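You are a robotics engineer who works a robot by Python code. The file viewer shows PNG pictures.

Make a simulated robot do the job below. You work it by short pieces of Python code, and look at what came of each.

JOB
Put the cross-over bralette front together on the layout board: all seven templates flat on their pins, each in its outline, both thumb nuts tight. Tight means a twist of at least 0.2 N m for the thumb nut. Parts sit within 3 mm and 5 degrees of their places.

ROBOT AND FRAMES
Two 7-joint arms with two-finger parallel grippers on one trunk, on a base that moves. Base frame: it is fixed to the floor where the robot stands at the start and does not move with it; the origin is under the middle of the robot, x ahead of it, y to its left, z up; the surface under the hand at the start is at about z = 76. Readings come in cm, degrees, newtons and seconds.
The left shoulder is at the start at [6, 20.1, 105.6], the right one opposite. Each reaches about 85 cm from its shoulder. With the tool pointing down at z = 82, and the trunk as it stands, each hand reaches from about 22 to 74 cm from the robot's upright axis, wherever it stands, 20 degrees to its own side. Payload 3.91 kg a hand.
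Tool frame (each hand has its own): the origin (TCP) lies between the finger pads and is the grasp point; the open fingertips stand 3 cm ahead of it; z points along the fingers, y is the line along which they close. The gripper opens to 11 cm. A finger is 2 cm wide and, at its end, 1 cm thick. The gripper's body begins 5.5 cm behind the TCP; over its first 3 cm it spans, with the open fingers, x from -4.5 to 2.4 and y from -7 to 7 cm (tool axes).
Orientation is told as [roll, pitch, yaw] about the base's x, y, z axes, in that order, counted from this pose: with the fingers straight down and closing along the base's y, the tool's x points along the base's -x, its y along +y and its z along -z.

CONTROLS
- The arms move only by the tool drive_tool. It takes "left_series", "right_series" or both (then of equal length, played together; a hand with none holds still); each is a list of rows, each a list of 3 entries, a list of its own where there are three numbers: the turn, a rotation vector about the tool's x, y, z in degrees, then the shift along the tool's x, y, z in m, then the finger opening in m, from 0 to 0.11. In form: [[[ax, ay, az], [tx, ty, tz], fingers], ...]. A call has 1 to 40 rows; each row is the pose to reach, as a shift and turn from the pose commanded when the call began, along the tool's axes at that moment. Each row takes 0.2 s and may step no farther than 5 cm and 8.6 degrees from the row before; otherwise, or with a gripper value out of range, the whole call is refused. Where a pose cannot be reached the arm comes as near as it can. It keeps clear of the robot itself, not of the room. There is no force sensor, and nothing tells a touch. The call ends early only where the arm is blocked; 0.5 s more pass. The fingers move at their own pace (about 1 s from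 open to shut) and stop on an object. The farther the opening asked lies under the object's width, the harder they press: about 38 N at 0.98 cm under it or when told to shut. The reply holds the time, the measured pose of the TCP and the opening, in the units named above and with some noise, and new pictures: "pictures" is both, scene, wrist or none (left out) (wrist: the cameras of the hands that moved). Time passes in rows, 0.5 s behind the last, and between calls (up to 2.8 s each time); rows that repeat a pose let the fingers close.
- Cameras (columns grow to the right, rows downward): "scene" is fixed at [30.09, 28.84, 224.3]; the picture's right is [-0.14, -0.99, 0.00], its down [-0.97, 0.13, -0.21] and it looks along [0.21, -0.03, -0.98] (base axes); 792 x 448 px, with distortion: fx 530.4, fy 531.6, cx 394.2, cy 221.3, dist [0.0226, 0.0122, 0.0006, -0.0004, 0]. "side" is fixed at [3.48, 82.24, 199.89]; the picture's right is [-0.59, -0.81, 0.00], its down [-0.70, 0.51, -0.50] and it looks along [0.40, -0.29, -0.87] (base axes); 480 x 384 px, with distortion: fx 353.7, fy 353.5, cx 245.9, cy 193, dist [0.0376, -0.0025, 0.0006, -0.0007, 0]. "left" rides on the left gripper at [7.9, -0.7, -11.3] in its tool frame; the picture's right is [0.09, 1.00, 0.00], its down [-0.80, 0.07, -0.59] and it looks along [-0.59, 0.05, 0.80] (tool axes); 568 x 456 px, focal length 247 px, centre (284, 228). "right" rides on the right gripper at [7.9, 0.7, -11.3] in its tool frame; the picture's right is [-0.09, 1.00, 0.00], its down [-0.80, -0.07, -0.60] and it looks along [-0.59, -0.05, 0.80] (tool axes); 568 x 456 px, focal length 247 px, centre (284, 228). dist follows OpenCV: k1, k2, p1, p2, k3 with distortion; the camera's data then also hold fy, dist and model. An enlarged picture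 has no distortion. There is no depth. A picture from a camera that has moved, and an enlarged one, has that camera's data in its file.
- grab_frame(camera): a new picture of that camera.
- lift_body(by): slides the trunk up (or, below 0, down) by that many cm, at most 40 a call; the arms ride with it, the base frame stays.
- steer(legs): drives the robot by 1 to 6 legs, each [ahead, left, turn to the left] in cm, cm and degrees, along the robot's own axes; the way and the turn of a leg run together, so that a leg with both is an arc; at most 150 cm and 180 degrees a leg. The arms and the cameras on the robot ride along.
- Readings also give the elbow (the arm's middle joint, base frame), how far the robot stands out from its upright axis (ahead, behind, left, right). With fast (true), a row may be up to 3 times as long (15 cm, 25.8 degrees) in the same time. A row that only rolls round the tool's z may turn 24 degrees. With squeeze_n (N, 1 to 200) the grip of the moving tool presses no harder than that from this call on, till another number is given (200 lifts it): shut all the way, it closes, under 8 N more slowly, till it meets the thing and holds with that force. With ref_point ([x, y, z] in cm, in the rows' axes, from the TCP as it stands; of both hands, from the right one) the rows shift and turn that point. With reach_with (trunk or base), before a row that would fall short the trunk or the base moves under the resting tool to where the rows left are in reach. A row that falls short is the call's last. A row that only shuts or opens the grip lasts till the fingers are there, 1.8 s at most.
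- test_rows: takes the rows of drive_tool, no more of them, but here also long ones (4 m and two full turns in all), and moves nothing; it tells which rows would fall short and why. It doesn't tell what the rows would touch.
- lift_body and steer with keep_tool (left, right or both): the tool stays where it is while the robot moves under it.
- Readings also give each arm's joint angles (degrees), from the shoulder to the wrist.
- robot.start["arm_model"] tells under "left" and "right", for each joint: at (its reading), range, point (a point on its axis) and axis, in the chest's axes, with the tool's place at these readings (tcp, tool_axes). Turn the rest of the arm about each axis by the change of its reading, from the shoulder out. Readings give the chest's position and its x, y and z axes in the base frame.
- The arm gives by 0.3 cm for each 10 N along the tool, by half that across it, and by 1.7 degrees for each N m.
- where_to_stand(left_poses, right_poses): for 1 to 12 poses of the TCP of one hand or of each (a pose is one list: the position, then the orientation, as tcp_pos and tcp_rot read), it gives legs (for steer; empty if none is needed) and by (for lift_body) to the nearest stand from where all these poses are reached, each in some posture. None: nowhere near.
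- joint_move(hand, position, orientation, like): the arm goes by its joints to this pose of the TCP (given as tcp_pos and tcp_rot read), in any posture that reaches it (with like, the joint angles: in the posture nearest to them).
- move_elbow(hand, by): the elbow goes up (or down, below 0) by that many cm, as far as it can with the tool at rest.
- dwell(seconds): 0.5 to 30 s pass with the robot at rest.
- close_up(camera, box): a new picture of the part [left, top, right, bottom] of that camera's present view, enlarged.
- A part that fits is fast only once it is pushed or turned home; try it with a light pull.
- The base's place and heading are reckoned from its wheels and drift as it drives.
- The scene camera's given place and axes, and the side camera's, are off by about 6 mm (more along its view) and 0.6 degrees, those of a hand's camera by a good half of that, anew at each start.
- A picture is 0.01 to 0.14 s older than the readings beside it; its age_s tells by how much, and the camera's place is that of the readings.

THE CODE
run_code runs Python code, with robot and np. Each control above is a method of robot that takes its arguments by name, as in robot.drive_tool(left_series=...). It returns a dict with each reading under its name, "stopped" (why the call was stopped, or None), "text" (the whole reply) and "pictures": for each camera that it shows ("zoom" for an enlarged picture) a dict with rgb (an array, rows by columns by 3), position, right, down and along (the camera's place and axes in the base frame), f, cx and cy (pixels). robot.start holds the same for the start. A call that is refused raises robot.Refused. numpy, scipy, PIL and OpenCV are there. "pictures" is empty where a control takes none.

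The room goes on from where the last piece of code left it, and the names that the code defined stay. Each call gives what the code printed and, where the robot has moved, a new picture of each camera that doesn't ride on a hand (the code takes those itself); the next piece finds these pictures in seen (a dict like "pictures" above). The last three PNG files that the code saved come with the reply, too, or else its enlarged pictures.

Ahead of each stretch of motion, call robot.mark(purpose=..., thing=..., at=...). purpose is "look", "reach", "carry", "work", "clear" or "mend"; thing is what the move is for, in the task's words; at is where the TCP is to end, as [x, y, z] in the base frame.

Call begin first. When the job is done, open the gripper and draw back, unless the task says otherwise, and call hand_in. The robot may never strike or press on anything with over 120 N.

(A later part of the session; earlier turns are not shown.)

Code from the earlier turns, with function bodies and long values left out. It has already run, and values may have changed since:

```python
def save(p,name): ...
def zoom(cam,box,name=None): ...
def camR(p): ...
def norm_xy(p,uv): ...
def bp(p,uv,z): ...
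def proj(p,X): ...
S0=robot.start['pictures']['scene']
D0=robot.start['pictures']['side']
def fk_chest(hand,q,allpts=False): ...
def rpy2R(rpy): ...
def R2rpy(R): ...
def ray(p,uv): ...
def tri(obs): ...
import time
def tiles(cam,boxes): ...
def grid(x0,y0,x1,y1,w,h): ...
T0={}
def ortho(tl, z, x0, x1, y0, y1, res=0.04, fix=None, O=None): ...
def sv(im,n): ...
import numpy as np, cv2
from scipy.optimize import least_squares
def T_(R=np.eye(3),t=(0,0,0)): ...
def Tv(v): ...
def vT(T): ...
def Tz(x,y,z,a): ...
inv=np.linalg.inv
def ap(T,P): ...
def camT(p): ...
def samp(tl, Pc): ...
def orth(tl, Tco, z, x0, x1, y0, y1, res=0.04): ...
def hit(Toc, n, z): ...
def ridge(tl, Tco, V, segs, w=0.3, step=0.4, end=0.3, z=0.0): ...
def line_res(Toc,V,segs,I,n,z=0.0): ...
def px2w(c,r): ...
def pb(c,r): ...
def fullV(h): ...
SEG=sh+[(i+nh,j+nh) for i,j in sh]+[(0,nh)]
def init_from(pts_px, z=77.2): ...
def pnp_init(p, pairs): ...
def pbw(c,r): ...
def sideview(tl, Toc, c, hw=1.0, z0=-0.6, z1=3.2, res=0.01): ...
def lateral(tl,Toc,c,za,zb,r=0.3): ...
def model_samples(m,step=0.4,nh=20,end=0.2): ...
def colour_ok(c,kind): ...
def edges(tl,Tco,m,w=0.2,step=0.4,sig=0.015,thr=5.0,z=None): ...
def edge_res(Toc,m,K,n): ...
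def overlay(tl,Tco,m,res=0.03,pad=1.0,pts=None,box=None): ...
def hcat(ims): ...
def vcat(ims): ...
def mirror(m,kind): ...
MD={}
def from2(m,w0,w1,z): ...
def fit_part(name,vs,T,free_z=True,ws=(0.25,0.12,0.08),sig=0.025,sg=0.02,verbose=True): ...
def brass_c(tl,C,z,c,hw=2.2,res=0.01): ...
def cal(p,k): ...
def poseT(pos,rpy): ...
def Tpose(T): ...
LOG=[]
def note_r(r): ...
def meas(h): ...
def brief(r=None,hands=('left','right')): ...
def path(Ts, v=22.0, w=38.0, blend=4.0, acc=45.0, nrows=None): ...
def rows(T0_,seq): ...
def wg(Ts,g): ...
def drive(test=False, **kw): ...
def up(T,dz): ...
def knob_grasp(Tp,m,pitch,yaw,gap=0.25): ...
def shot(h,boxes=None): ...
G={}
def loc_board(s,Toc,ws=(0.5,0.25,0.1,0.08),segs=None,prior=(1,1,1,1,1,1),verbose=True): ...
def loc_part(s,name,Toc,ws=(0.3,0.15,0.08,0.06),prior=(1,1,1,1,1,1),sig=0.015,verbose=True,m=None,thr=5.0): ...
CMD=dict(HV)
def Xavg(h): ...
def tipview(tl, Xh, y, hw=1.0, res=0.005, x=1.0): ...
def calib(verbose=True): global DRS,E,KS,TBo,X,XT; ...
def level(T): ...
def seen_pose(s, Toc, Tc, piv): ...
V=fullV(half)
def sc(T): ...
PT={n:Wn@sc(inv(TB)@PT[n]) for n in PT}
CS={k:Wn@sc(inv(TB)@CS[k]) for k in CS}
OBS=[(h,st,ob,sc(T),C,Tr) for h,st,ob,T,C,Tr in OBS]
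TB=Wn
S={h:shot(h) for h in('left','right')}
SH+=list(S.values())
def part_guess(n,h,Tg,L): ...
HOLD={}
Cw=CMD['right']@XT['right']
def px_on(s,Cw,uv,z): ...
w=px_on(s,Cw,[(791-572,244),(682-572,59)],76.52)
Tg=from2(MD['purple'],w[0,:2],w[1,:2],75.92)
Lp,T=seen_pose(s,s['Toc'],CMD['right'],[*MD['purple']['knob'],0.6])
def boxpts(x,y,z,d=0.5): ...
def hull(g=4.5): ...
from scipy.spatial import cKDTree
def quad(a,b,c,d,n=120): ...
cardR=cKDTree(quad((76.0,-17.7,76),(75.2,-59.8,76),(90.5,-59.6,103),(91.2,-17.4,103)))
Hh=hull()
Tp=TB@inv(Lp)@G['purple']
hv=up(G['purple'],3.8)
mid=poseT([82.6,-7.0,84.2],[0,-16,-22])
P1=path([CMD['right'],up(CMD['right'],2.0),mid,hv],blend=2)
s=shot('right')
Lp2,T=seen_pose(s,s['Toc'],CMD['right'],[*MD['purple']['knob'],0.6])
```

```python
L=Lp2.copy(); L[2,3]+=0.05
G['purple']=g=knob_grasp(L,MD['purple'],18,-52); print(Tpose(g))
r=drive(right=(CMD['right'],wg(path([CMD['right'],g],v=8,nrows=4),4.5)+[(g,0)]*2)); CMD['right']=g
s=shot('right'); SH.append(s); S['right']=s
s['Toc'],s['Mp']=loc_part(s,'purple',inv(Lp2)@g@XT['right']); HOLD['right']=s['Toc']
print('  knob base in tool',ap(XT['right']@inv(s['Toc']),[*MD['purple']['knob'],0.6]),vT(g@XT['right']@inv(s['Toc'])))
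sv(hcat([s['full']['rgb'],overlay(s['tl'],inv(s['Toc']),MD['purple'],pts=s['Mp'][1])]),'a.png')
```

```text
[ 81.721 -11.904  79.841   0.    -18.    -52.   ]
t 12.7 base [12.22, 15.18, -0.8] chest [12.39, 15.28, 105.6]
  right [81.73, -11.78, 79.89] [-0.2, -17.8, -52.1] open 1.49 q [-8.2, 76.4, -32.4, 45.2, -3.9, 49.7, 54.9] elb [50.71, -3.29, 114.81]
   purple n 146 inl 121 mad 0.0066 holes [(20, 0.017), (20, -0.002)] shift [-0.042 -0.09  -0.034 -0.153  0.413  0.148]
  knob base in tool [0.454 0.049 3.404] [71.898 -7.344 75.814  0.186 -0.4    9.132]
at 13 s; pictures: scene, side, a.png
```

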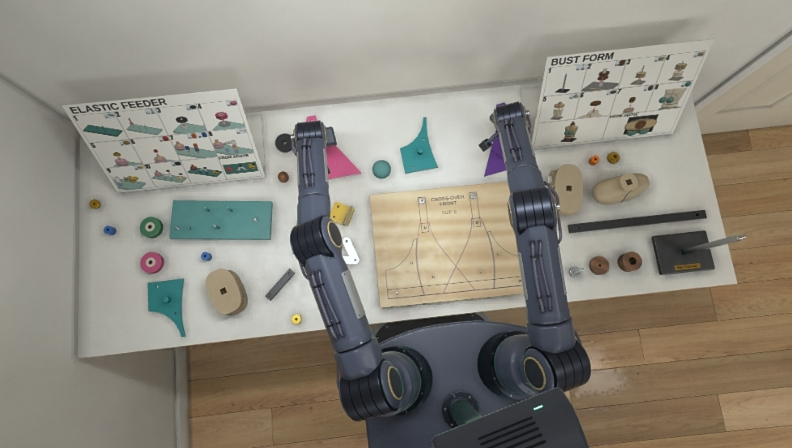

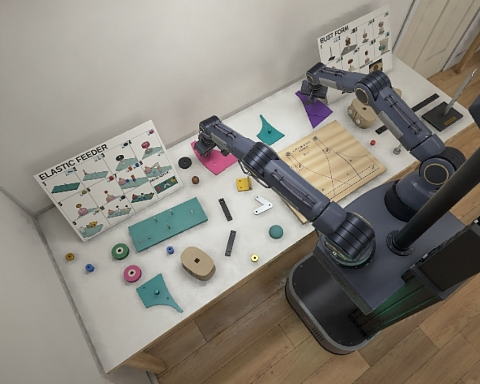

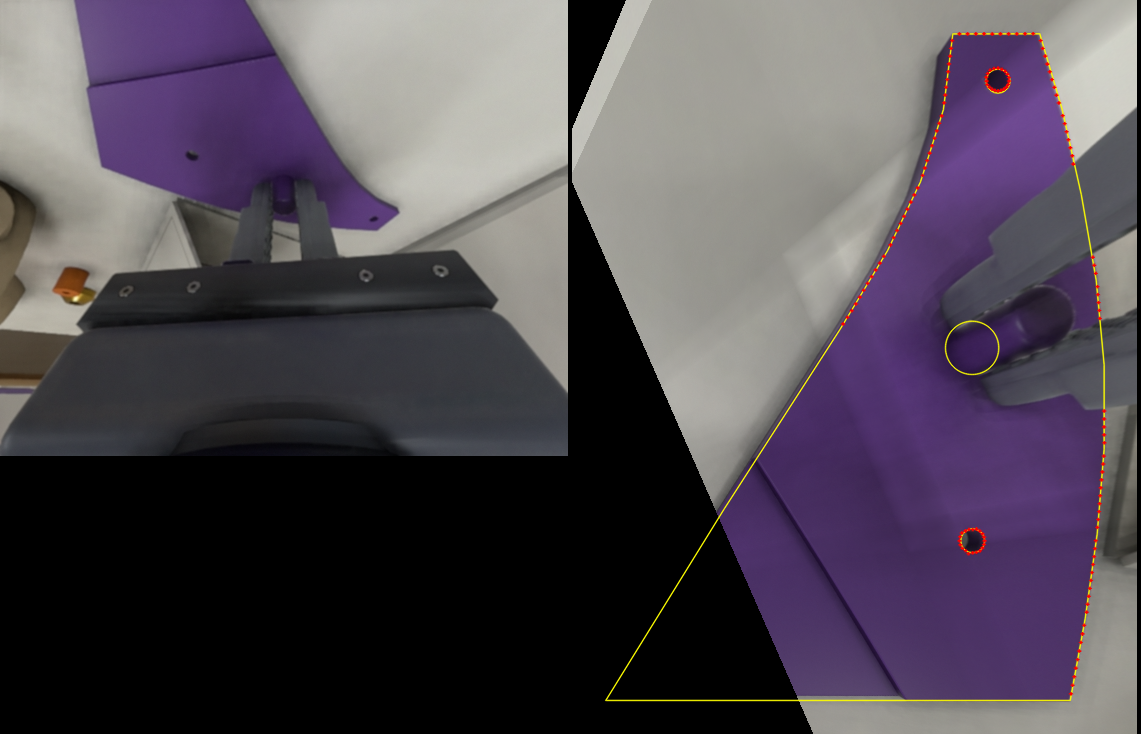

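```python
lib5=r'''
def board_odom(): return DRS[-1]@TB
def tool_for(h,Tpart): return Tpart@HOLD[h]@inv(XT[h])
def shift(T,d): T=T.copy(); T[:3,3]+=d; return T
def look_place(h,name,target,holes_pins=None,boxes=None,segs=None,thr=5.0,ws=(0.5,0.25,0.1,0.08),m=None):
    # target: wanted part pose in the board frame
    s=shot(h,boxes); SH.append(s); S[h]=s; m=MD[name] if m is None else m
    s['Tbc'],s['Mb']=loc_board(s,inv(board_odom())@meas(h)@XT[h],ws=ws,segs=segs)
    s['Toc'],s['Mp']=loc_part(s,name,HOLD[h],thr=thr,m=m); HOLD[h]=s['Toc']
    Tbp=s['Tbc']@inv(s['Toc']); s['Tbp']=Tbp
    print('  part rel target',vT(inv(target)@Tbp))
    for c,r in m['holes']: print('   hole',np.array(c),'off',ap(Tbp,[*c,0])-ap(target,[*c,0]))
    print('  board in cmd frame',vT(CMD[h]@XT[h]@inv(s['Tbc'])),'in odom',vT(meas(h)@XT[h]@inv(s['Tbc'])))
    return s
def cmd_for(h,s,Tbp_new):
    # commanded tool pose that brings the held part to Tbp_new (board frame)
    B=CMD[h]@XT[h]@inv(s['Tbc']); return B@Tbp_new@s['Toc']@inv(XT[h])
def board_overlay(s,res=0.04,box=(-4,28,-22,22)):
    x0,x1,y0,y1=box; im=orth(s['tl'],inv(s['Tbc']),0,x0,x1,y0,y1,res).copy()
    for p in hit(s['Tbc'],s['Mb'][1],0): cv2.circle(im,(int((y1-p[1])/res*16),int((x1-p[0])/res*16)),20,(255,0,0),-1,cv2.LINE_AA,4)
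    return im
'''
open('lib5.py','w').write(lib5); exec(lib5)
B=board_odom()
hv=tool_for('right',up(B,2.8)); c=CMD['right']
PR=path([c,shift(c,[-0.5,1.5,7]),shift(hv,[2,-0.5,2]),hv],blend=[4,3],v=[14,22,12])
cl=CMD['left']; hl=tool_for('left',up(B,2.8)); wait=shift(hl,[11,19,3])
PL=path([cl,shift(cl,[-0.5,0,7.5]),wait],blend=4,v=[14,22],nrows=len(PR))
print(Tpose(hv),Tpose(wait),len(PR),len(PL))
robot.mark(purpose='carry',thing='purple cup template',at=[float(x) for x in tool_for('right',B)[:3,3]])
r=drive(right=(c,wg(PR,0)),left=(cl,wg(PL,0))); CMD['right']=hv; CMD['left']=wait
s=look_place('right','purple',np.eye(4))
sv(hcat([s['full']['rgb'],overlay(s['tl'],inv(s['Toc']),MD['purple'],pts=s['Mp'][1])]),'a.png'); sv(board_overlay(s),'b.png')
```

```text
[ 48.188   3.224  84.707  -0.458 -17.935 -62.657] [ 59.194  34.838  87.665   0.072 -14.968   2.157] 13 13
t 15.9 base [12.22, 15.18, -0.8] chest [12.23, 15.07, 105.83]
  left [59.1, 34.91, 87.69] [0.0, -14.7, 2.3] open 1.49 q [-13.2, 34.8, -14.1, 113.7, -37.1, 21.7, 36.0] elb [37.17, 40.63, 133.16]
  right [48.16, 3.5, 84.74] [-0.5, -18.2, -62.8] open 1.49 q [-62.7, 55.9, -44.5, 123.8, 0.1, 22.1, 91.1] elb [31.08, 11.85, 132.18]
  board: n 152 inl 151 mad 0.0026 shift [-0.002  0.045 -0.042 -0.001 -0.031 -0.028]
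   purple n 141 inl 125 mad 0.0119 holes [(20, 0.015), (20, -0.011)] shift [-0.045 -0.108 -0.156 -0.279 -0.414  0.322]
  part rel target [ 0.019  0.392  3.012  0.01   0.356 -0.489]
   hole [17.327 -7.357] off [-0.045  0.245  2.903]
   hole [ 3.533 -6.596] off [-0.037  0.362  2.989]
  board in cmd frame [39.381  9.262 77.87   0.27   0.053 -1.501] in odom [39.38   9.531 77.863  0.017 -0.037 -1.657]
at 16 s; pictures: scene, side, a.png, b.png
```

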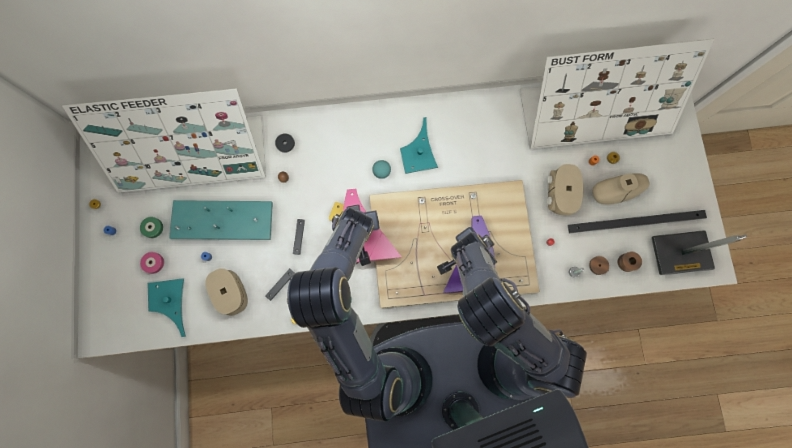

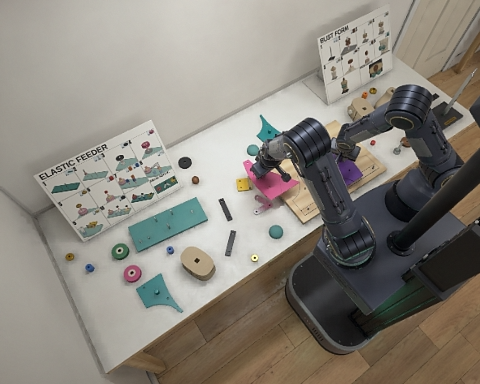

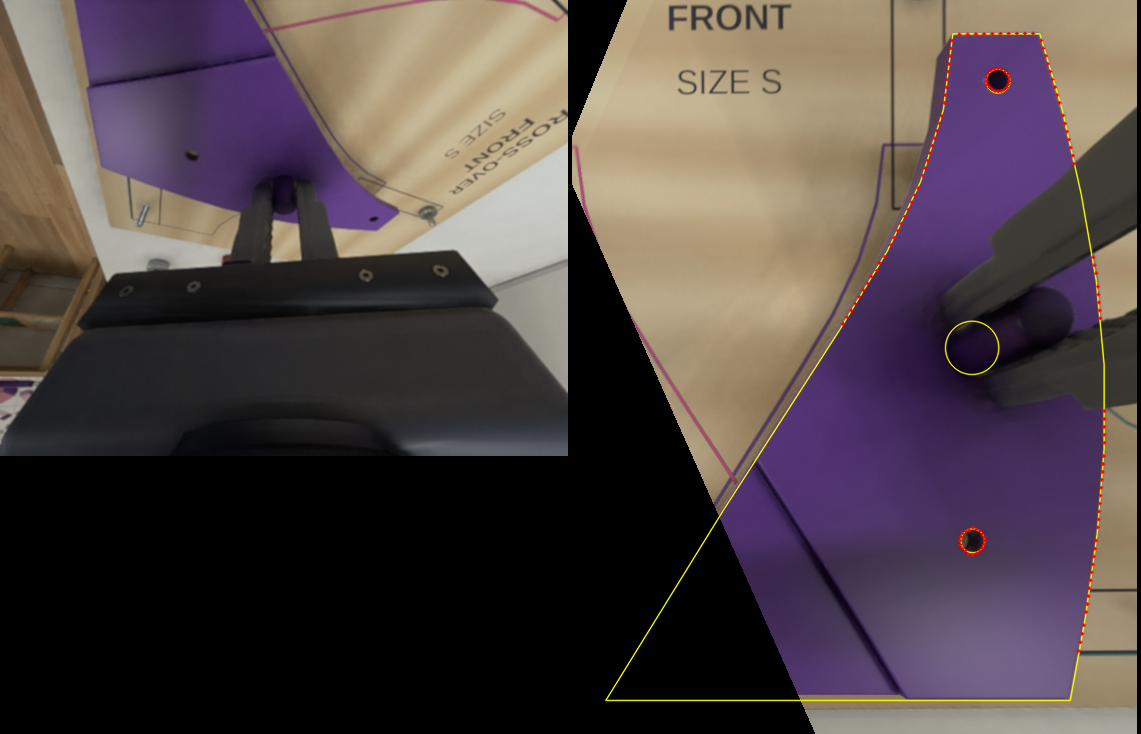

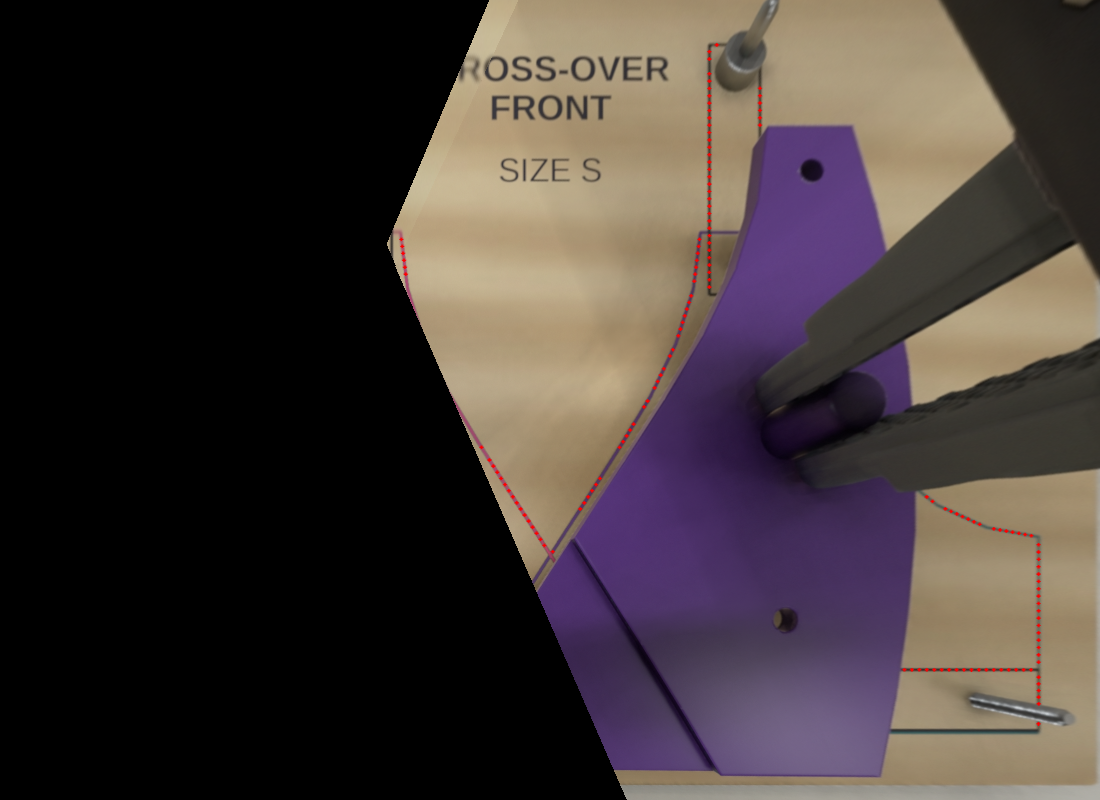

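```python
def flipy(m): return mirror(m,m['kind'])
def refine_model(base,mir,data,iters=2):
    # data: list of (name, tiles, Toc, sigma, edge sig); shared geometry of base and its mirror
    m0=MD[base]; P0=m0['poly'].copy(); H0=np.array([c for c,r in m0['holes']]); Ts=[d[2] for d in data]; npv=len(P0)
    cur=np.zeros(2*npv+4)
    def mk(g):
        a=dict(MD[base]); a['poly']=P0+g[:2*npv].reshape(-1,2); a['holes']=[(H0[j]+g[2*npv+2*j:2*npv+2*j+2],0.36) for j in range(2)]
        b=mirror(a,MD[mir]['kind']); b['skip']=MD[mir].get('skip',()); return {base:a,mir:b}
    for it in range(iters):
        mm=mk(cur); Ms=[edges(d[1],inv(T),mm[d[0]],w=0.09,step=0.2,sig=d[4]) for d,T in zip(data,Ts)]
        def f(x):
            g=x[:len(cur)]; mm=mk(g); out=[g[:2*npv]/0.04,g[2*npv:]/0.01]
            for i,(d,T,M) in enumerate(zip(data,Ts,Ms)):
                v=x[len(cur)+8*i:len(cur)+8*i+8]; e=edge_res(Tv(v[:6])@T,mm[d[0]],*M)-np.where(M[0]<0,v[6],v[7])
                out+=[e/d[3],v[:6]/(np.array([.3,.3,.3,.5,.5,.5]) if d[4]<0.02 else np.array([.3,.3,.02,.02,.02,.5])),v[6:]/0.015]
            return np.concatenate(out)
        x=least_squares(f,np.r_[cur,np.zeros(8*len(data))],loss='cauchy').x; cur=x[:len(cur)]; vv=x[len(cur):].reshape(-1,8); Ts=[Tv(v[:6])@T for v,T in zip(vv,Ts)]
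    mm=mk(cur)
    for d,T,M,v in zip(data,Ts,Ms,vv):
        e=edge_res(T,mm[d[0]],*M)-np.where(M[0]<0,v[6],v[7]); print(d[0],len(e),'mad',np.median(abs(e)).round(4),'bias',v[6:],'moved',vT(T@inv(d[2])))
    print(cur.reshape(-1,2).T); return mm,Ts,Ms
sh_p=[s for s in SH if 'Mp' in s and len(s['Mp'][0])>100]
names=['pink' if s['h']=='left' else 'purple' for s in sh_p]
data=[(n,T0[k],inv(PT[n])@CS[k],0.02,0.025) for n in('pink','purple') for k in('scene','side')]+[(n,s['tl'],s['Toc'],0.008,0.015) for n,s in zip(names,sh_p)]
t=time.time(); mm,Ts,Ms=refine_model('pink','purple',data); print(time.time()-t)
for T,M,d in list(zip(Ts,Ms,data))[4:]:
    e=edge_res(T,mm[d[0]],*M); print(d[0],{int(k):float(np.median(e[M[0]==k]).round(3)) for k in np.unique(M[0])})
```

```text
pink 329 mad 0.0053 bias [-0.017  0.027] moved [-0.01  -0.012  0.006  0.008 -0.013  0.035]
pink 329 mad 0.0049 bias [-0.002  0.017] moved [ 0.005  0.008 -0.005  0.012 -0.01  -0.006]
purple 195 mad 0.0109 bias [-0.032 -0.004] moved [ 0.039  0.009 -0.002  0.001  0.012 -0.047]
purple 195 mad 0.003 bias [0.004 0.003] moved [-0.008  0.006 -0.002 -0.001  0.009 -0.047]
pink 232 mad 0.0044 bias [-0.004 -0.043] moved [ 0.072  0.014 -0.22  -0.124 -0.541 -0.019]
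purple 187 mad 0.0034 bias [0.007 0.002] moved [ 0.035 -0.022 -0.067 -0.085 -0.041  0.034]
pink 178 mad 0.0045 bias [-0.008 -0.003] moved [ 0.022 -0.    -0.057  0.23  -0.033  0.036]
purple 177 mad 0.003 bias [ 0.014 -0.025] moved [-0.004 -0.022 -0.031  0.21  -0.116 -0.032]
purple 184 mad 0.0027 bias [ 0.009 -0.007] moved [-0.011 -0.041 -0.094 -0.134 -0.199  0.037]
purple 169 mad 0.0028 bias [ 0.005 -0.005] moved [-0.007 -0.042 -0.058 -0.037 -0.124  0.045]
purple 163 mad 0.0029 bias [ 0.007 -0.004] moved [ 0.028  0.078  0.105  0.288  0.229 -0.287]
[[-0.011 -0.012 -0.054 -0.029  0.003  0.022 -0.016  0.011  0.018  0.155 -0.    -0.019 -0.017 -0.009 -0.003 -0.271  0.013 -0.001]
 [-0.018  0.013  0.005  0.009  0.019  0.038  0.021 -0.001 -0.034  0.023 -0.007  0.001 -0.004  0.024  0.01   0.045 -0.007 -0.001]]
41.491610527038574
pink {-2: -0.008, -1: 0.001, 0: 0.007, 1: -0.04, 2: -0.042, 3: -0.045, 4: -0.018, 5: -0.041, 6: -0.044, 8: -0.056, 9: -0.042, 10: -0.042, 11: -0.043, 12: -0.043, 13: -0.041, 14: -0.041, 15: -0.046}
purple {-2: -0.018, -1: 0.014, 0: 0.002, 1: 0.001, 2: 0.002, 3: 0.006, 4: -0.002, 8: -0.044, 9: -0.019, 10: -0.001, 11: 0.003, 12: 0.004, 13: -0.001, 14: 0.001, 15: 0.002}
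pink {-2: -0.01, -1: -0.004, 0: -0.007, 4: -0.001, 5: -0.007, 6: -0.003, 8: -0.01, 9: 0.001, 10: 0.0, 11: -0.006, 12: -0.008, 15: -0.0}
purple {-2: -0.008, -1: 0.019, 0: -0.025, 1: -0.023, 2: -0.026, 3: -0.025, 4: -0.02, 9: -0.034, 10: -0.022, 11: -0.025, 12: -0.025, 13: -0.025, 14: -0.026, 15: -0.023}
purple {-2: -0.001, -1: 0.012, 0: -0.007, 1: -0.006, 2: -0.007, 3: -0.006, 4: -0.007, 8: -0.005, 9: -0.007, 10: -0.008, 11: -0.006, 12: -0.005, 13: -0.01, 14: -0.008, 15: -0.006}
purple {-2: -0.001, -1: 0.011, 0: -0.007, 1: -0.004, 2: -0.005, 3: -0.006, 4: -0.006, 8: -0.003, 9: -0.006, 10: -0.011, 11: -0.007, 12: -0.006, 13: -0.001, 14: -0.002, 15: -0.005}
purple {-2: -0.011, -1: 0.01, 0: -0.005, 1: -0.003, 2: -0.004, 3: -0.006, 4: 0.039, 8: -0.002, 9: -0.005, 10: -0.005, 11: -0.008, 12: -0.004, 13: -0.002, 14: -0.002, 15: -0.005}
at 16 s; pictures: none, as the robot has not moved
```

```python
MD['pink'],MD['purple']=mm['pink'],mm['purple']
lib6=r'''
def fixed_view(k,pts_b,maxn=4):
    # sharp tiles of a fixed camera around board-frame points
    C=inv(TB)@CS[k]; p0=S0 if k=='scene' else D0; q=dict(p0); Cw=CS[k]; q['position']=Cw[:3,3]; q['right'],q['down'],q['along']=Cw[:3,0],Cw[:3,1],Cw[:3,2]
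    uv=np.atleast_2d(proj(q,ap(TB,pts_b))); w,h=(132,74) if k=='scene' else (80,64)
    x0,y0=uv.min(0)-6; x1,y1=uv.max(0)+6
    if x1-x0<w: x0=(x0+x1-w)/2; x1=x0+w
    if y1-y0<h: y0=(y0+y1-h)/2; y1=y0+h
    return dict(h=k,tl=tiles(k,grid(x0,y0,x1,y1,w,h)),Tbc=C)
def fit_multi(name,vs,Tbp,ws=(0.15,0.08,0.06),m=None,prior=(1,1,1,1,1,1),verbose=True,thr=5.0):
    m=MD[name] if m is None else m; T0_=Tbp.copy(); x=np.zeros(6+2*len(vs)); fx=[v['h'] in('scene','side') for v in vs]
    c=T_(t=[*np.mean([h[0] for h in m['holes']],0),0])
    for w in ws:
        Ms=[edges(v['tl'],inv(v['Tbc'])@Tbp,m,w=max(w,0.1) if q else w,step=0.25,sig=0.025 if q else 0.015,thr=thr) for v,q in zip(vs,fx)]
        def f(x):
            T=T0_@c@Tv(x[:6])@inv(c); out=[x[:6]/np.array(prior)]
            for i,(v,M,q) in enumerate(zip(vs,Ms,fx)):
                if len(M[0]): out.append((edge_res(inv(T)@v['Tbc'],m,*M)-np.where(M[0]<0,x[6+2*i],x[7+2*i]))/((0.018 if q else 0.008)*(2 if w>0.1 else 1)))
                out.append(x[6+2*i:8+2*i]/(0.01 if q else 0.001))
            return np.concatenate(out)
        x=least_squares(f,x,loss='cauchy').x; Tbp=T0_@c@Tv(x[:6])@inv(c)
    if verbose:
        for i,(v,M) in enumerate(zip(vs,Ms)):
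            if len(M[0]): e=edge_res(inv(Tbp)@v['Tbc'],m,*M); print('  ',v['h'],'n',len(e),'mad',np.median(abs(e)).round(4),'bias',x[6+2*i:8+2*i])
    return Tbp,Ms
def report(name,Tbp,target=np.eye(4),m=None):
    m=MD[name] if m is None else m
    print(name,'rel',vT(inv(target)@Tbp),'holes off',[(ap(Tbp,[*c,0])-ap(target,[*c,0])).round(3).tolist() for c,r in m['holes']])
def part_pts(name,Tbp): m=MD[name]; return ap(Tbp,np.c_[m['poly'],np.full(len(m['poly']),m['t'])])
'''
open('lib6.py','w').write(lib6); exec(lib6)
s=S['right']
Th,_=fit_multi('purple',[s],s['Tbp']); report('purple',Th); print('knob in tool',ap(XT['right']@inv(s['Tbc'])@Th,[*MD['purple']['knob'],1.6]))
s2=SH[-2]; s2['Tbc']=s['Tbc']; T2,_=fit_multi('purple',[s2],s['Tbp']); report('purple',T2); del s2['Tbc']
vs=[fixed_view(k,part_pts('purple',Th)) for k in('scene','side')]
for v in vs:
    I,n=ridge(v['tl'],inv(v['Tbc']),V,SEG,w=0.12); e=line_res(v['Tbc'],V,SEG,I,n); print(v['h'],len(e),np.median(abs(e)))
Tm,Ms=fit_multi('purple',[s]+vs,Th); report('purple',Tm)
sv(hcat([overlay(v['tl'],inv(v['Tbc'])@Tm,MD['purple'],pts=M[1]) for v,M in zip(vs,Ms[1:])]),'a.png')
```

```text
right n 141 mad 0.0033 bias [ 0. -0.]
purple rel [-0.019  0.319  2.916 -0.221  0.117 -0.206] holes off [[-0.045, 0.256, 2.909], [-0.042, 0.306, 2.934]]
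knob in tool [0.155 0.061 2.423]
   right n 145 mad 0.0032 bias [ 0.001 -0.   ]
purple rel [-0.02   0.323  2.916 -0.17   0.062 -0.212] holes off [[-0.048, 0.259, 2.919], [-0.045, 0.31, 2.932]]
scene 203 0.011924110910502907
side 49 0.010272289972624415
   right n 141 mad 0.0033 bias [ 0.001 -0.   ]
   scene n 64 mad 0.0374 bias [-0.032 -0.04 ]
   side n 49 mad 0.0233 bias [-0.007  0.023]
purple rel [-0.032  0.316  2.916 -0.205  0.088 -0.169] holes off [[-0.053, 0.265, 2.916], [-0.051, 0.306, 2.935]]
at 16 s; pictures: a.png
```

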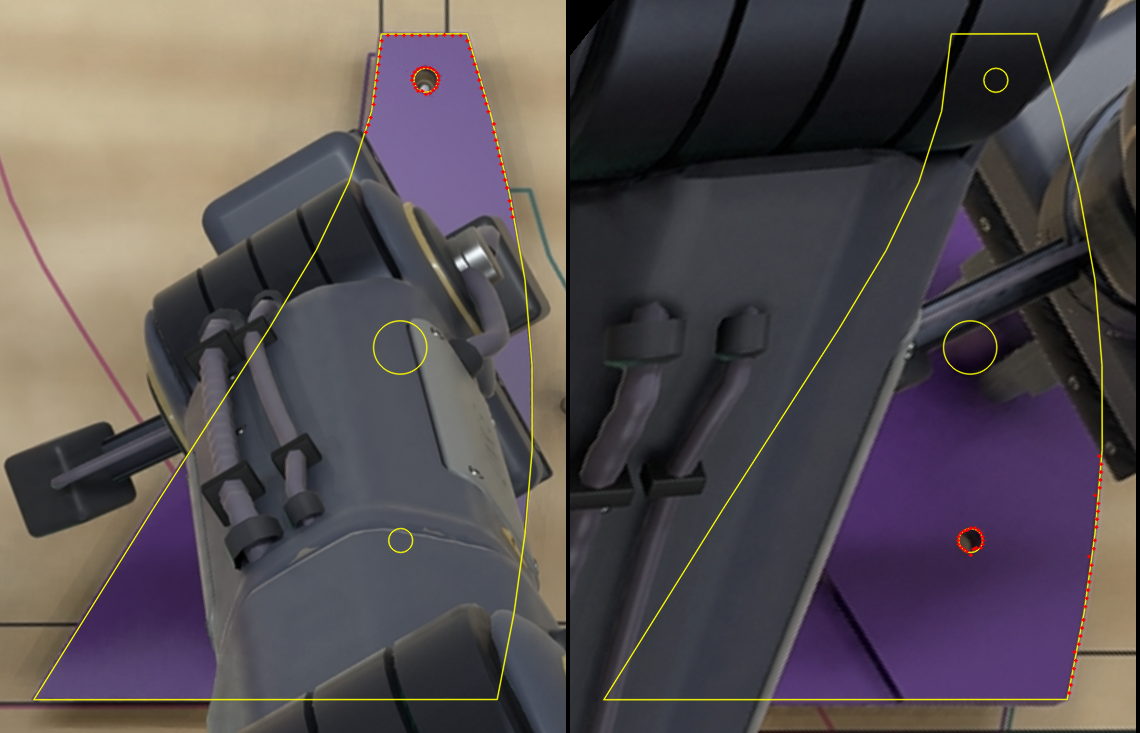

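```python
s['Toc']=inv(Tm)@s['Tbc']; HOLD['right']=s['Toc']
OBS.append(('right',1,'board',s['Tbc'],s['C'],s['T']))
tg=cmd_for('right',s,up(np.eye(4),2.0))
r=drive(right=(CMD['right'],wg(path([CMD['right'],tg],v=3,nrows=2),0))); CMD['right']=tg
s=look_place('right','purple',np.eye(4),ws=(0.25,0.1,0.08))
```

```text
t 16.6 base [12.22, 15.18, -0.8] chest [12.25, 15.06, 105.82]
  right [48.23, 3.05, 83.95] [-0.1, -17.9, -63.0] open 1.49 q [-60.7, 56.9, -43.5, 124.2, 0.3, 19.4, 90.5] elb [31.74, 11.85, 131.42]
  board: n 142 inl 140 mad 0.0032 shift [-0.002 -0.149  0.097  0.023 -0.062 -0.101]
   purple n 142 inl 119 mad 0.0032 holes [(20, 0.015), (20, -0.006)] shift [-0.022 -0.006  0.007  0.073 -0.051  0.064]
  part rel target [ 0.084 -0.084  1.905  0.159  0.033 -0.29 ]
   hole [17.339 -7.35 ] off [ 0.047 -0.171  1.874]
   hole [ 3.532 -6.595] off [ 0.051 -0.102  1.884]
  board in cmd frame [39.32   9.345 77.958  0.038  0.074 -1.274] in odom [39.392  9.532 78.095  0.025 -0.118 -1.676]
at 17 s; pictures: scene, side, 286_zoom.png, 287_zoom.png, 288_zoom.png
```

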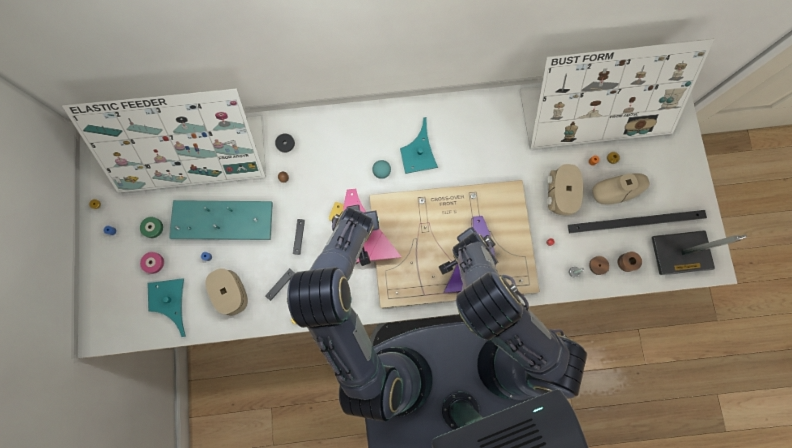

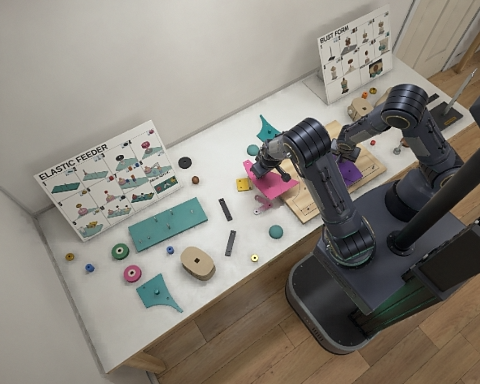

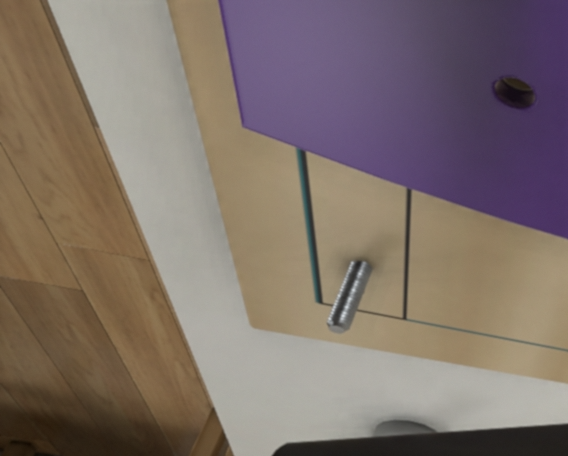

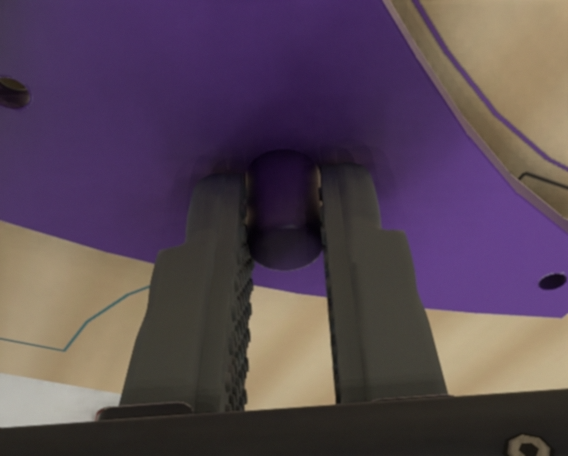

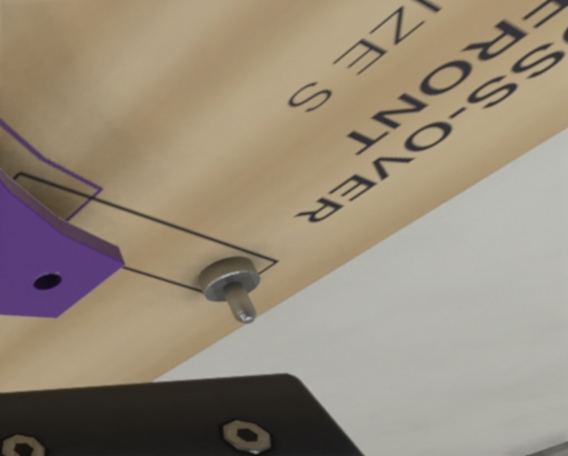

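```python
seq=[(cmd_for('right',s,up(np.eye(4),z)),0) for z in (1.8,1.5,1.1,0.7,0.3,0.05)]
r=drive(right=(CMD['right'],seq)); CMD['right']=seq[-1][0]
s=look_place('right','purple',np.eye(4),ws=(0.25,0.1,0.08))
sv(hcat([s['full']['rgb'],overlay(s['tl'],inv(s['Toc']),MD['purple'],pts=s['Mp'][1])]),'a.png')
```

```text
t 18.3 base [12.22, 15.18, -0.8] chest [12.24, 15.07, 105.83]
  right [48.09, 3.13, 82.03] [-0.1, -17.9, -62.4] open 1.49 q [-59.0, 59.9, -41.7, 124.0, 1.1, 16.3, 90.6] elb [32.75, 12.72, 130.19]
  board: n 146 inl 145 mad 0.003 shift [ 0.056 -0.006  0.02   0.075 -0.047 -0.065]
   purple n 131 inl 118 mad 0.0048 holes [(15, 0.009), (15, -0.009)] shift [-0.014  0.015  0.03   0.113  0.017 -0.03 ]
  part rel target [-0.048 -0.099  0.113  0.109  0.002  0.332]
   hole [17.339 -7.35 ] off [-0.006  0.002  0.098]
   hole [ 3.532 -6.595] off [-0.01  -0.078  0.1  ]
  board in cmd frame [39.384  9.427 77.864 -0.185  0.058 -1.577] in odom [39.328  9.515 77.937 -0.037 -0.103 -1.668]
at 18 s; pictures: scene, side, a.png
```

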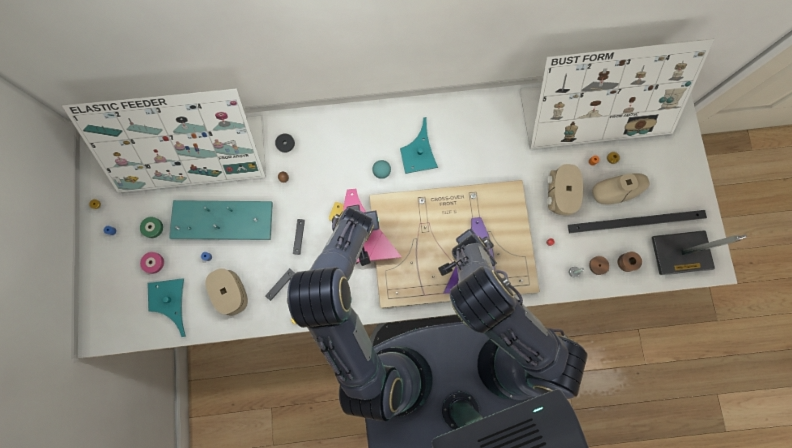

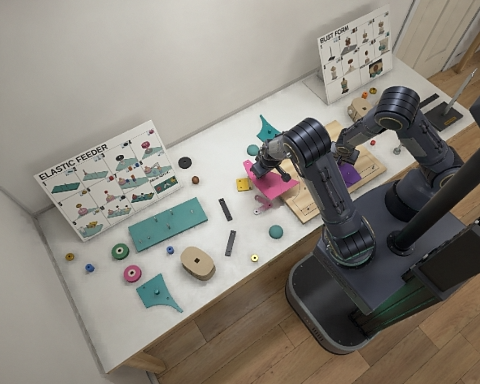

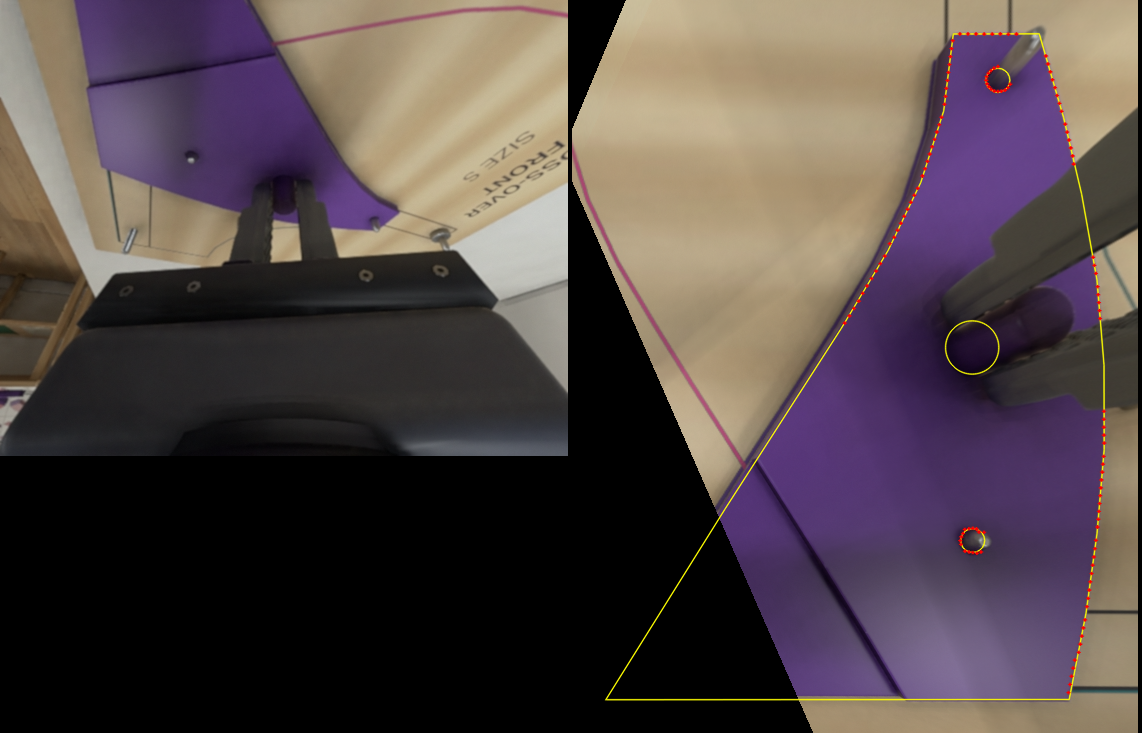

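```python
OBS.append(('right',1,'board',s['Tbc'],s['C'],s['T']))
B=board_odom(); DR=DRS[-1]
c=CMD['right']; c1=up(c,-0.09)
G['wingA']=knob_grasp(DR@PT['wingA'],MD['wingA'],11,40); hv=up(G['wingA'],4.0)
lift=up(c1,5.0); mid=poseT([62,6,89],[0,-13,-10])
PR=path([c1,lift,mid,up(hv,3),hv],blend=[2.5,8,2.5],v=[12,22,22,10],w=40)
seqR=[(c1,0),(c1,4.5)]+wg(PR,4.5)
# pink in hand, with the refined model
sl=S['left']; sl['Toc'],sl['Mp']=loc_part(sl,'pink',HOLD['left']); HOLD['left']=sl['Toc']
cl=CMD['left']; hl=tool_for('left',up(B,2.6))
PL=path([cl,up(hl,1.5),hl],blend=2,v=[16,8])
seqL=[(cl,0)]*(len(seqR)-len(PL))+wg(PL,0)
print(len(seqR),len(PL),Tpose(hv),Tpose(hl))
TpA=B@inv(DR@PT['wingA'])@G['wingA']
drive(test=True,right=(c,seqR),left=(cl,seqL))
drive(test=True,right=(c,wg([hv,G['wingA'],up(G['wingA'],7),up(TpA,5),TpA],4.5)),left=(cl,wg([shift(cl,[0,15,0])],0)))
```

```text
pink n 149 inl 128 mad 0.0062 holes [(20, 0.002), (20, -0.007)] shift [ 0.011  0.011 -0.039  0.041 -0.059 -0.047]
20 10 [ 79.381  14.238  83.839   0.    -11.     40.   ] [ 48.206  15.838  84.44    0.111 -15.03    2.099]
20 rows: every row is in reach
5 rows: every row is in reach
at 18 s; pictures: scene, side
```

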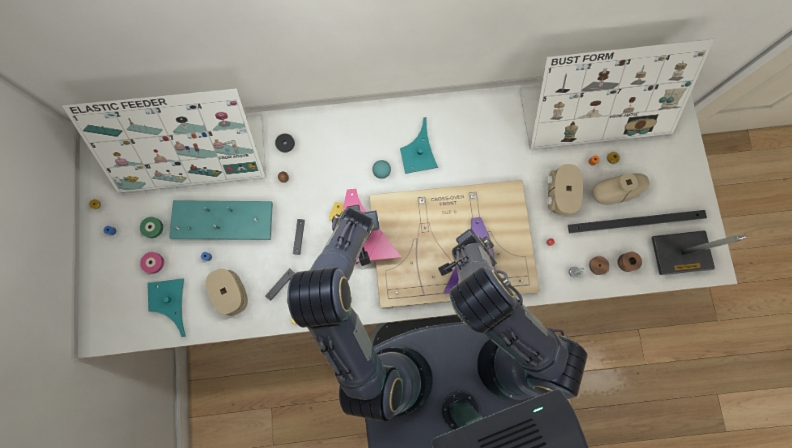

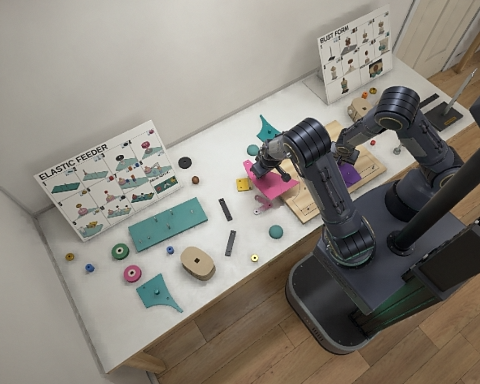

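```python
robot.mark(purpose='clear',thing='purple cup template',at=[float(x) for x in lift[:3,3]])
r=drive(right=(c,[(c1,0),(c1,4.5)]+wg(path([c1,lift],v=14),4.5))); CMD['right']=lift
sr=shot('right'); SH.append(sr); sr['Tbc'],sr['Mb']=loc_board(sr,inv(B)@meas('right')@XT['right'],ws=(0.4,0.2,0.1,0.08)); OBS.append(('right',1,'board',sr['Tbc'],sr['C'],sr['T']))
Tq,_=fit_multi('purple',[sr],np.eye(4)); report('purple',Tq)
assert abs(Tq[2,3])<0.2
PR=path([lift,mid,up(hv,3),hv],blend=[8,2.5],v=[22,22,10],w=40)
seqL=[(cl,0)]*(len(PR)+2-len(PL))+wg(PL,0)
robot.mark(purpose='carry',thing='pink cup template',at=[float(x) for x in tool_for('left',B)[:3,3]])
r=drive(right=(lift,wg(PR,4.5)),left=(cl,seqL)); CMD['right']=hv; CMD['left']=hl
s=look_place('left','pink',np.eye(4))
sv(hcat([s['full']['rgb'],overlay(s['tl'],inv(s['Toc']),MD['pink'],pts=s['Mp'][1])]),'a.png'); sv(board_overlay(s),'b.png')
```

```text
t 20.3 base [12.22, 15.18, -0.8] chest [12.23, 15.07, 105.82]
  right [48.05, 3.19, 86.83] [-0.4, -18.0, -62.2] open 4.48 q [-64.9, 52.4, -46.8, 124.3, -0.7, 25.0, 89.6] elb [29.27, 10.48, 133.51]
  board: n 119 inl 119 mad 0.0028 shift [ 0.109 -0.059 -0.013 -0.024 -0.075  0.011]
   right n 141 mad 0.0037 bias [-0. -0.]
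purple rel [-0.044 -0.051  0.024  0.014  0.089  0.264] holes off [[-0.01, 0.029, -0.004], [-0.013, -0.035, 0.017]]
t 24.6 base [12.21, 15.18, -0.8] chest [12.36, 15.1, 105.58]
  left [48.27, 15.79, 84.47] [0.0, -14.9, 2.0] open 1.49 q [-55.9, 50.4, -23.2, 122.4, -34.8, 13.5, 74.3] elb [32.67, 22.45, 133.09]
  right [79.39, 14.17, 83.74] [0.1, -10.9, 39.7] open 4.48 q [-14.2, 76.3, 2.0, 42.7, -19.6, 57.4, -16.8] elb [50.1, -0.32, 115.71]
  board: n 129 inl 128 mad 0.0025 shift [-0.072 -0.14  -0.076 -0.048  0.27  -0.109]
   pink n 148 inl 125 mad 0.0063 holes [(20, 0.002), (20, -0.012)] shift [ 0.001 -0.034 -0.002  0.006 -0.137  0.195]
  part rel target [-0.062 -0.068  2.596 -0.033  0.231 -0.043]
   hole [17.339  7.35 ] off [-0.056 -0.081  2.522]
   hole [3.532 6.595] off [-0.057 -0.071  2.578]
  board in cmd frame [39.432  9.635 77.934  0.026 -0.094 -1.818] in odom [39.467  9.594 77.995 -0.088  0.03  -1.946]
at 25 s; pictures: scene, side, a.png, b.png
```

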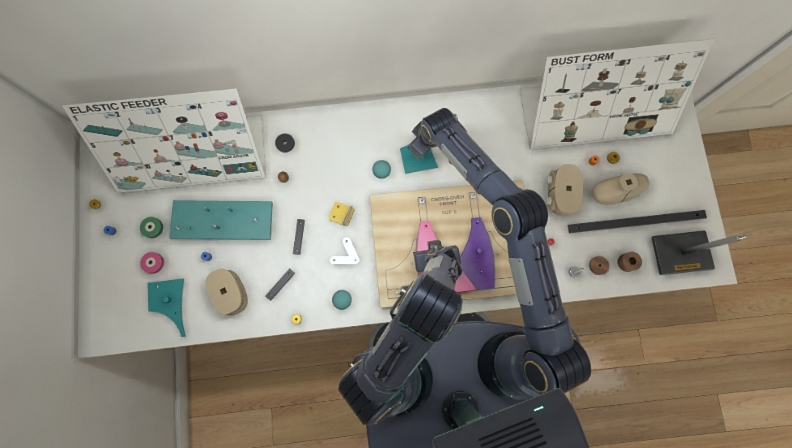

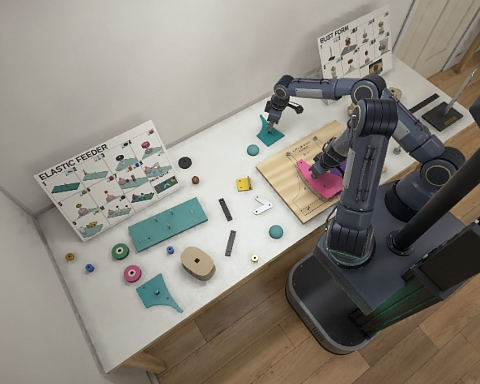

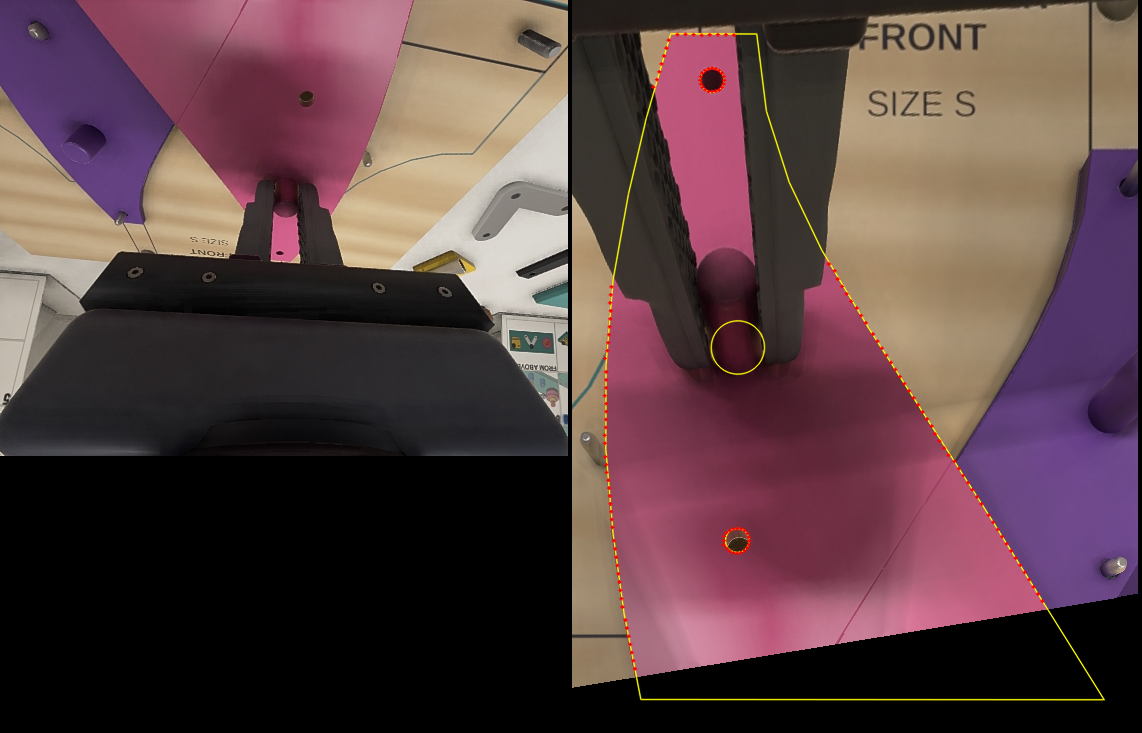

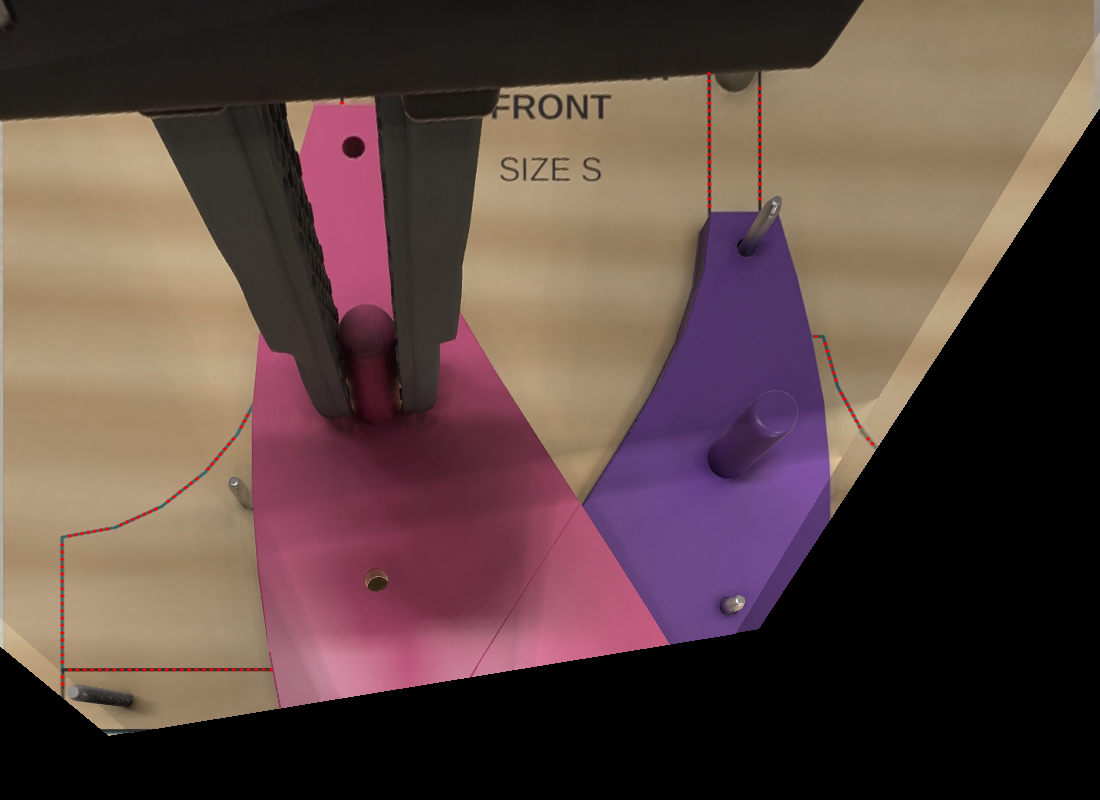

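```python
OBS.append(('left',1,'board',s['Tbc'],s['C'],s['T']))
vs=[fixed_view(k,part_pts('pink',s['Tbp'])) for k in('scene','side')]
Tm,Ms=fit_multi('pink',[s]+vs,s['Tbp']); report('pink',Tm)
assert np.linalg.norm(Tm[:3,3]-s['Tbp'][:3,3])<0.15
s['Toc']=inv(Tm)@s['Tbc']; HOLD['left']=s['Toc']
seq=[(cmd_for('left',s,up(np.eye(4),z)),0) for z in (2.3,1.9,1.5,1.1,0.7,0.3,0.03)]
r=drive(left=(CMD['left'],seq)); CMD['left']=seq[-1][0]
s=look_place('left','pink',np.eye(4),ws=(0.25,0.1,0.08))
sv(hcat([s['full']['rgb'],overlay(s['tl'],inv(s['Toc']),MD['pink'],pts=s['Mp'][1])]),'a.png')
sr=shot('right'); SH.append(sr); S['right']=sr
sr['Toc'],sr['Mp']=loc_part(sr,'wingA',inv(DR@PT['wingA'])@CMD['right']@XT['right'],ws=(0.5,0.3,0.15,0.08,0.06))
LA,T=seen_pose(sr,sr['Toc'],CMD['right'],[*MD['wingA']['knob'],0.6]); print(vT(T),vT(DR@PT['wingA']))
sv(hcat([sr['full']['rgb'],overlay(sr['tl'],inv(sr['Toc']),MD['wingA'],pts=sr['Mp'][1])]),'b.png')
```

```text
left n 149 mad 0.0121 bias [-0.  0.]
   scene n 133 mad 0.0305 bias [-0.017 -0.028]
   side n 199 mad 0.0179 bias [ 0.001 -0.016]
pink rel [-0.092 -0.045  2.629 -0.777  0.031 -0.02 ] holes off [[-0.09, -0.052, 2.52], [-0.09, -0.047, 2.538]]
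t 26.3 base [12.22, 15.18, -0.8] chest [12.36, 15.09, 105.58]
  left [48.29, 15.82, 82.03] [0.8, -14.9, 1.9] open 1.49 q [-57.0, 55.8, -25.1, 121.6, -34.7, 9.6, 75.8] elb [33.59, 19.64, 131.51]
  board: n 97 inl 96 mad 0.0028 shift [-0.073 -0.128 -0.065 -0.14   0.224 -0.013]
   pink n 142 inl 108 mad 0.0093 holes [(16, -0.004), (20, -0.031)] shift [ 0.002  0.055  0.032 -1.16  -0.274 -0.059]
  part rel target [-0.039 -0.018  0.076  1.215  0.268  0.051]
   hole [17.339  7.35 ] off [-0.045 -0.004  0.15 ]
   hole [3.532 6.595] off [-0.044 -0.017  0.199]
  board in cmd frame [39.468  9.598 77.855 -0.029 -0.088 -1.81 ] in odom [39.44   9.585 77.996 -0.147  0.119 -1.851]
   wingA n 190 inl 158 mad 0.0067 holes [(15, 0.007), (20, -0.006)] shift [-0.132 -0.16  -0.19   0.265 -0.222 -0.279]
[76.57   0.442 76.042 -0.272  0.214  3.999] [76.448  0.272 75.853  0.     0.     3.721]
at 26 s; pictures: scene, side, a.png, b.png
```

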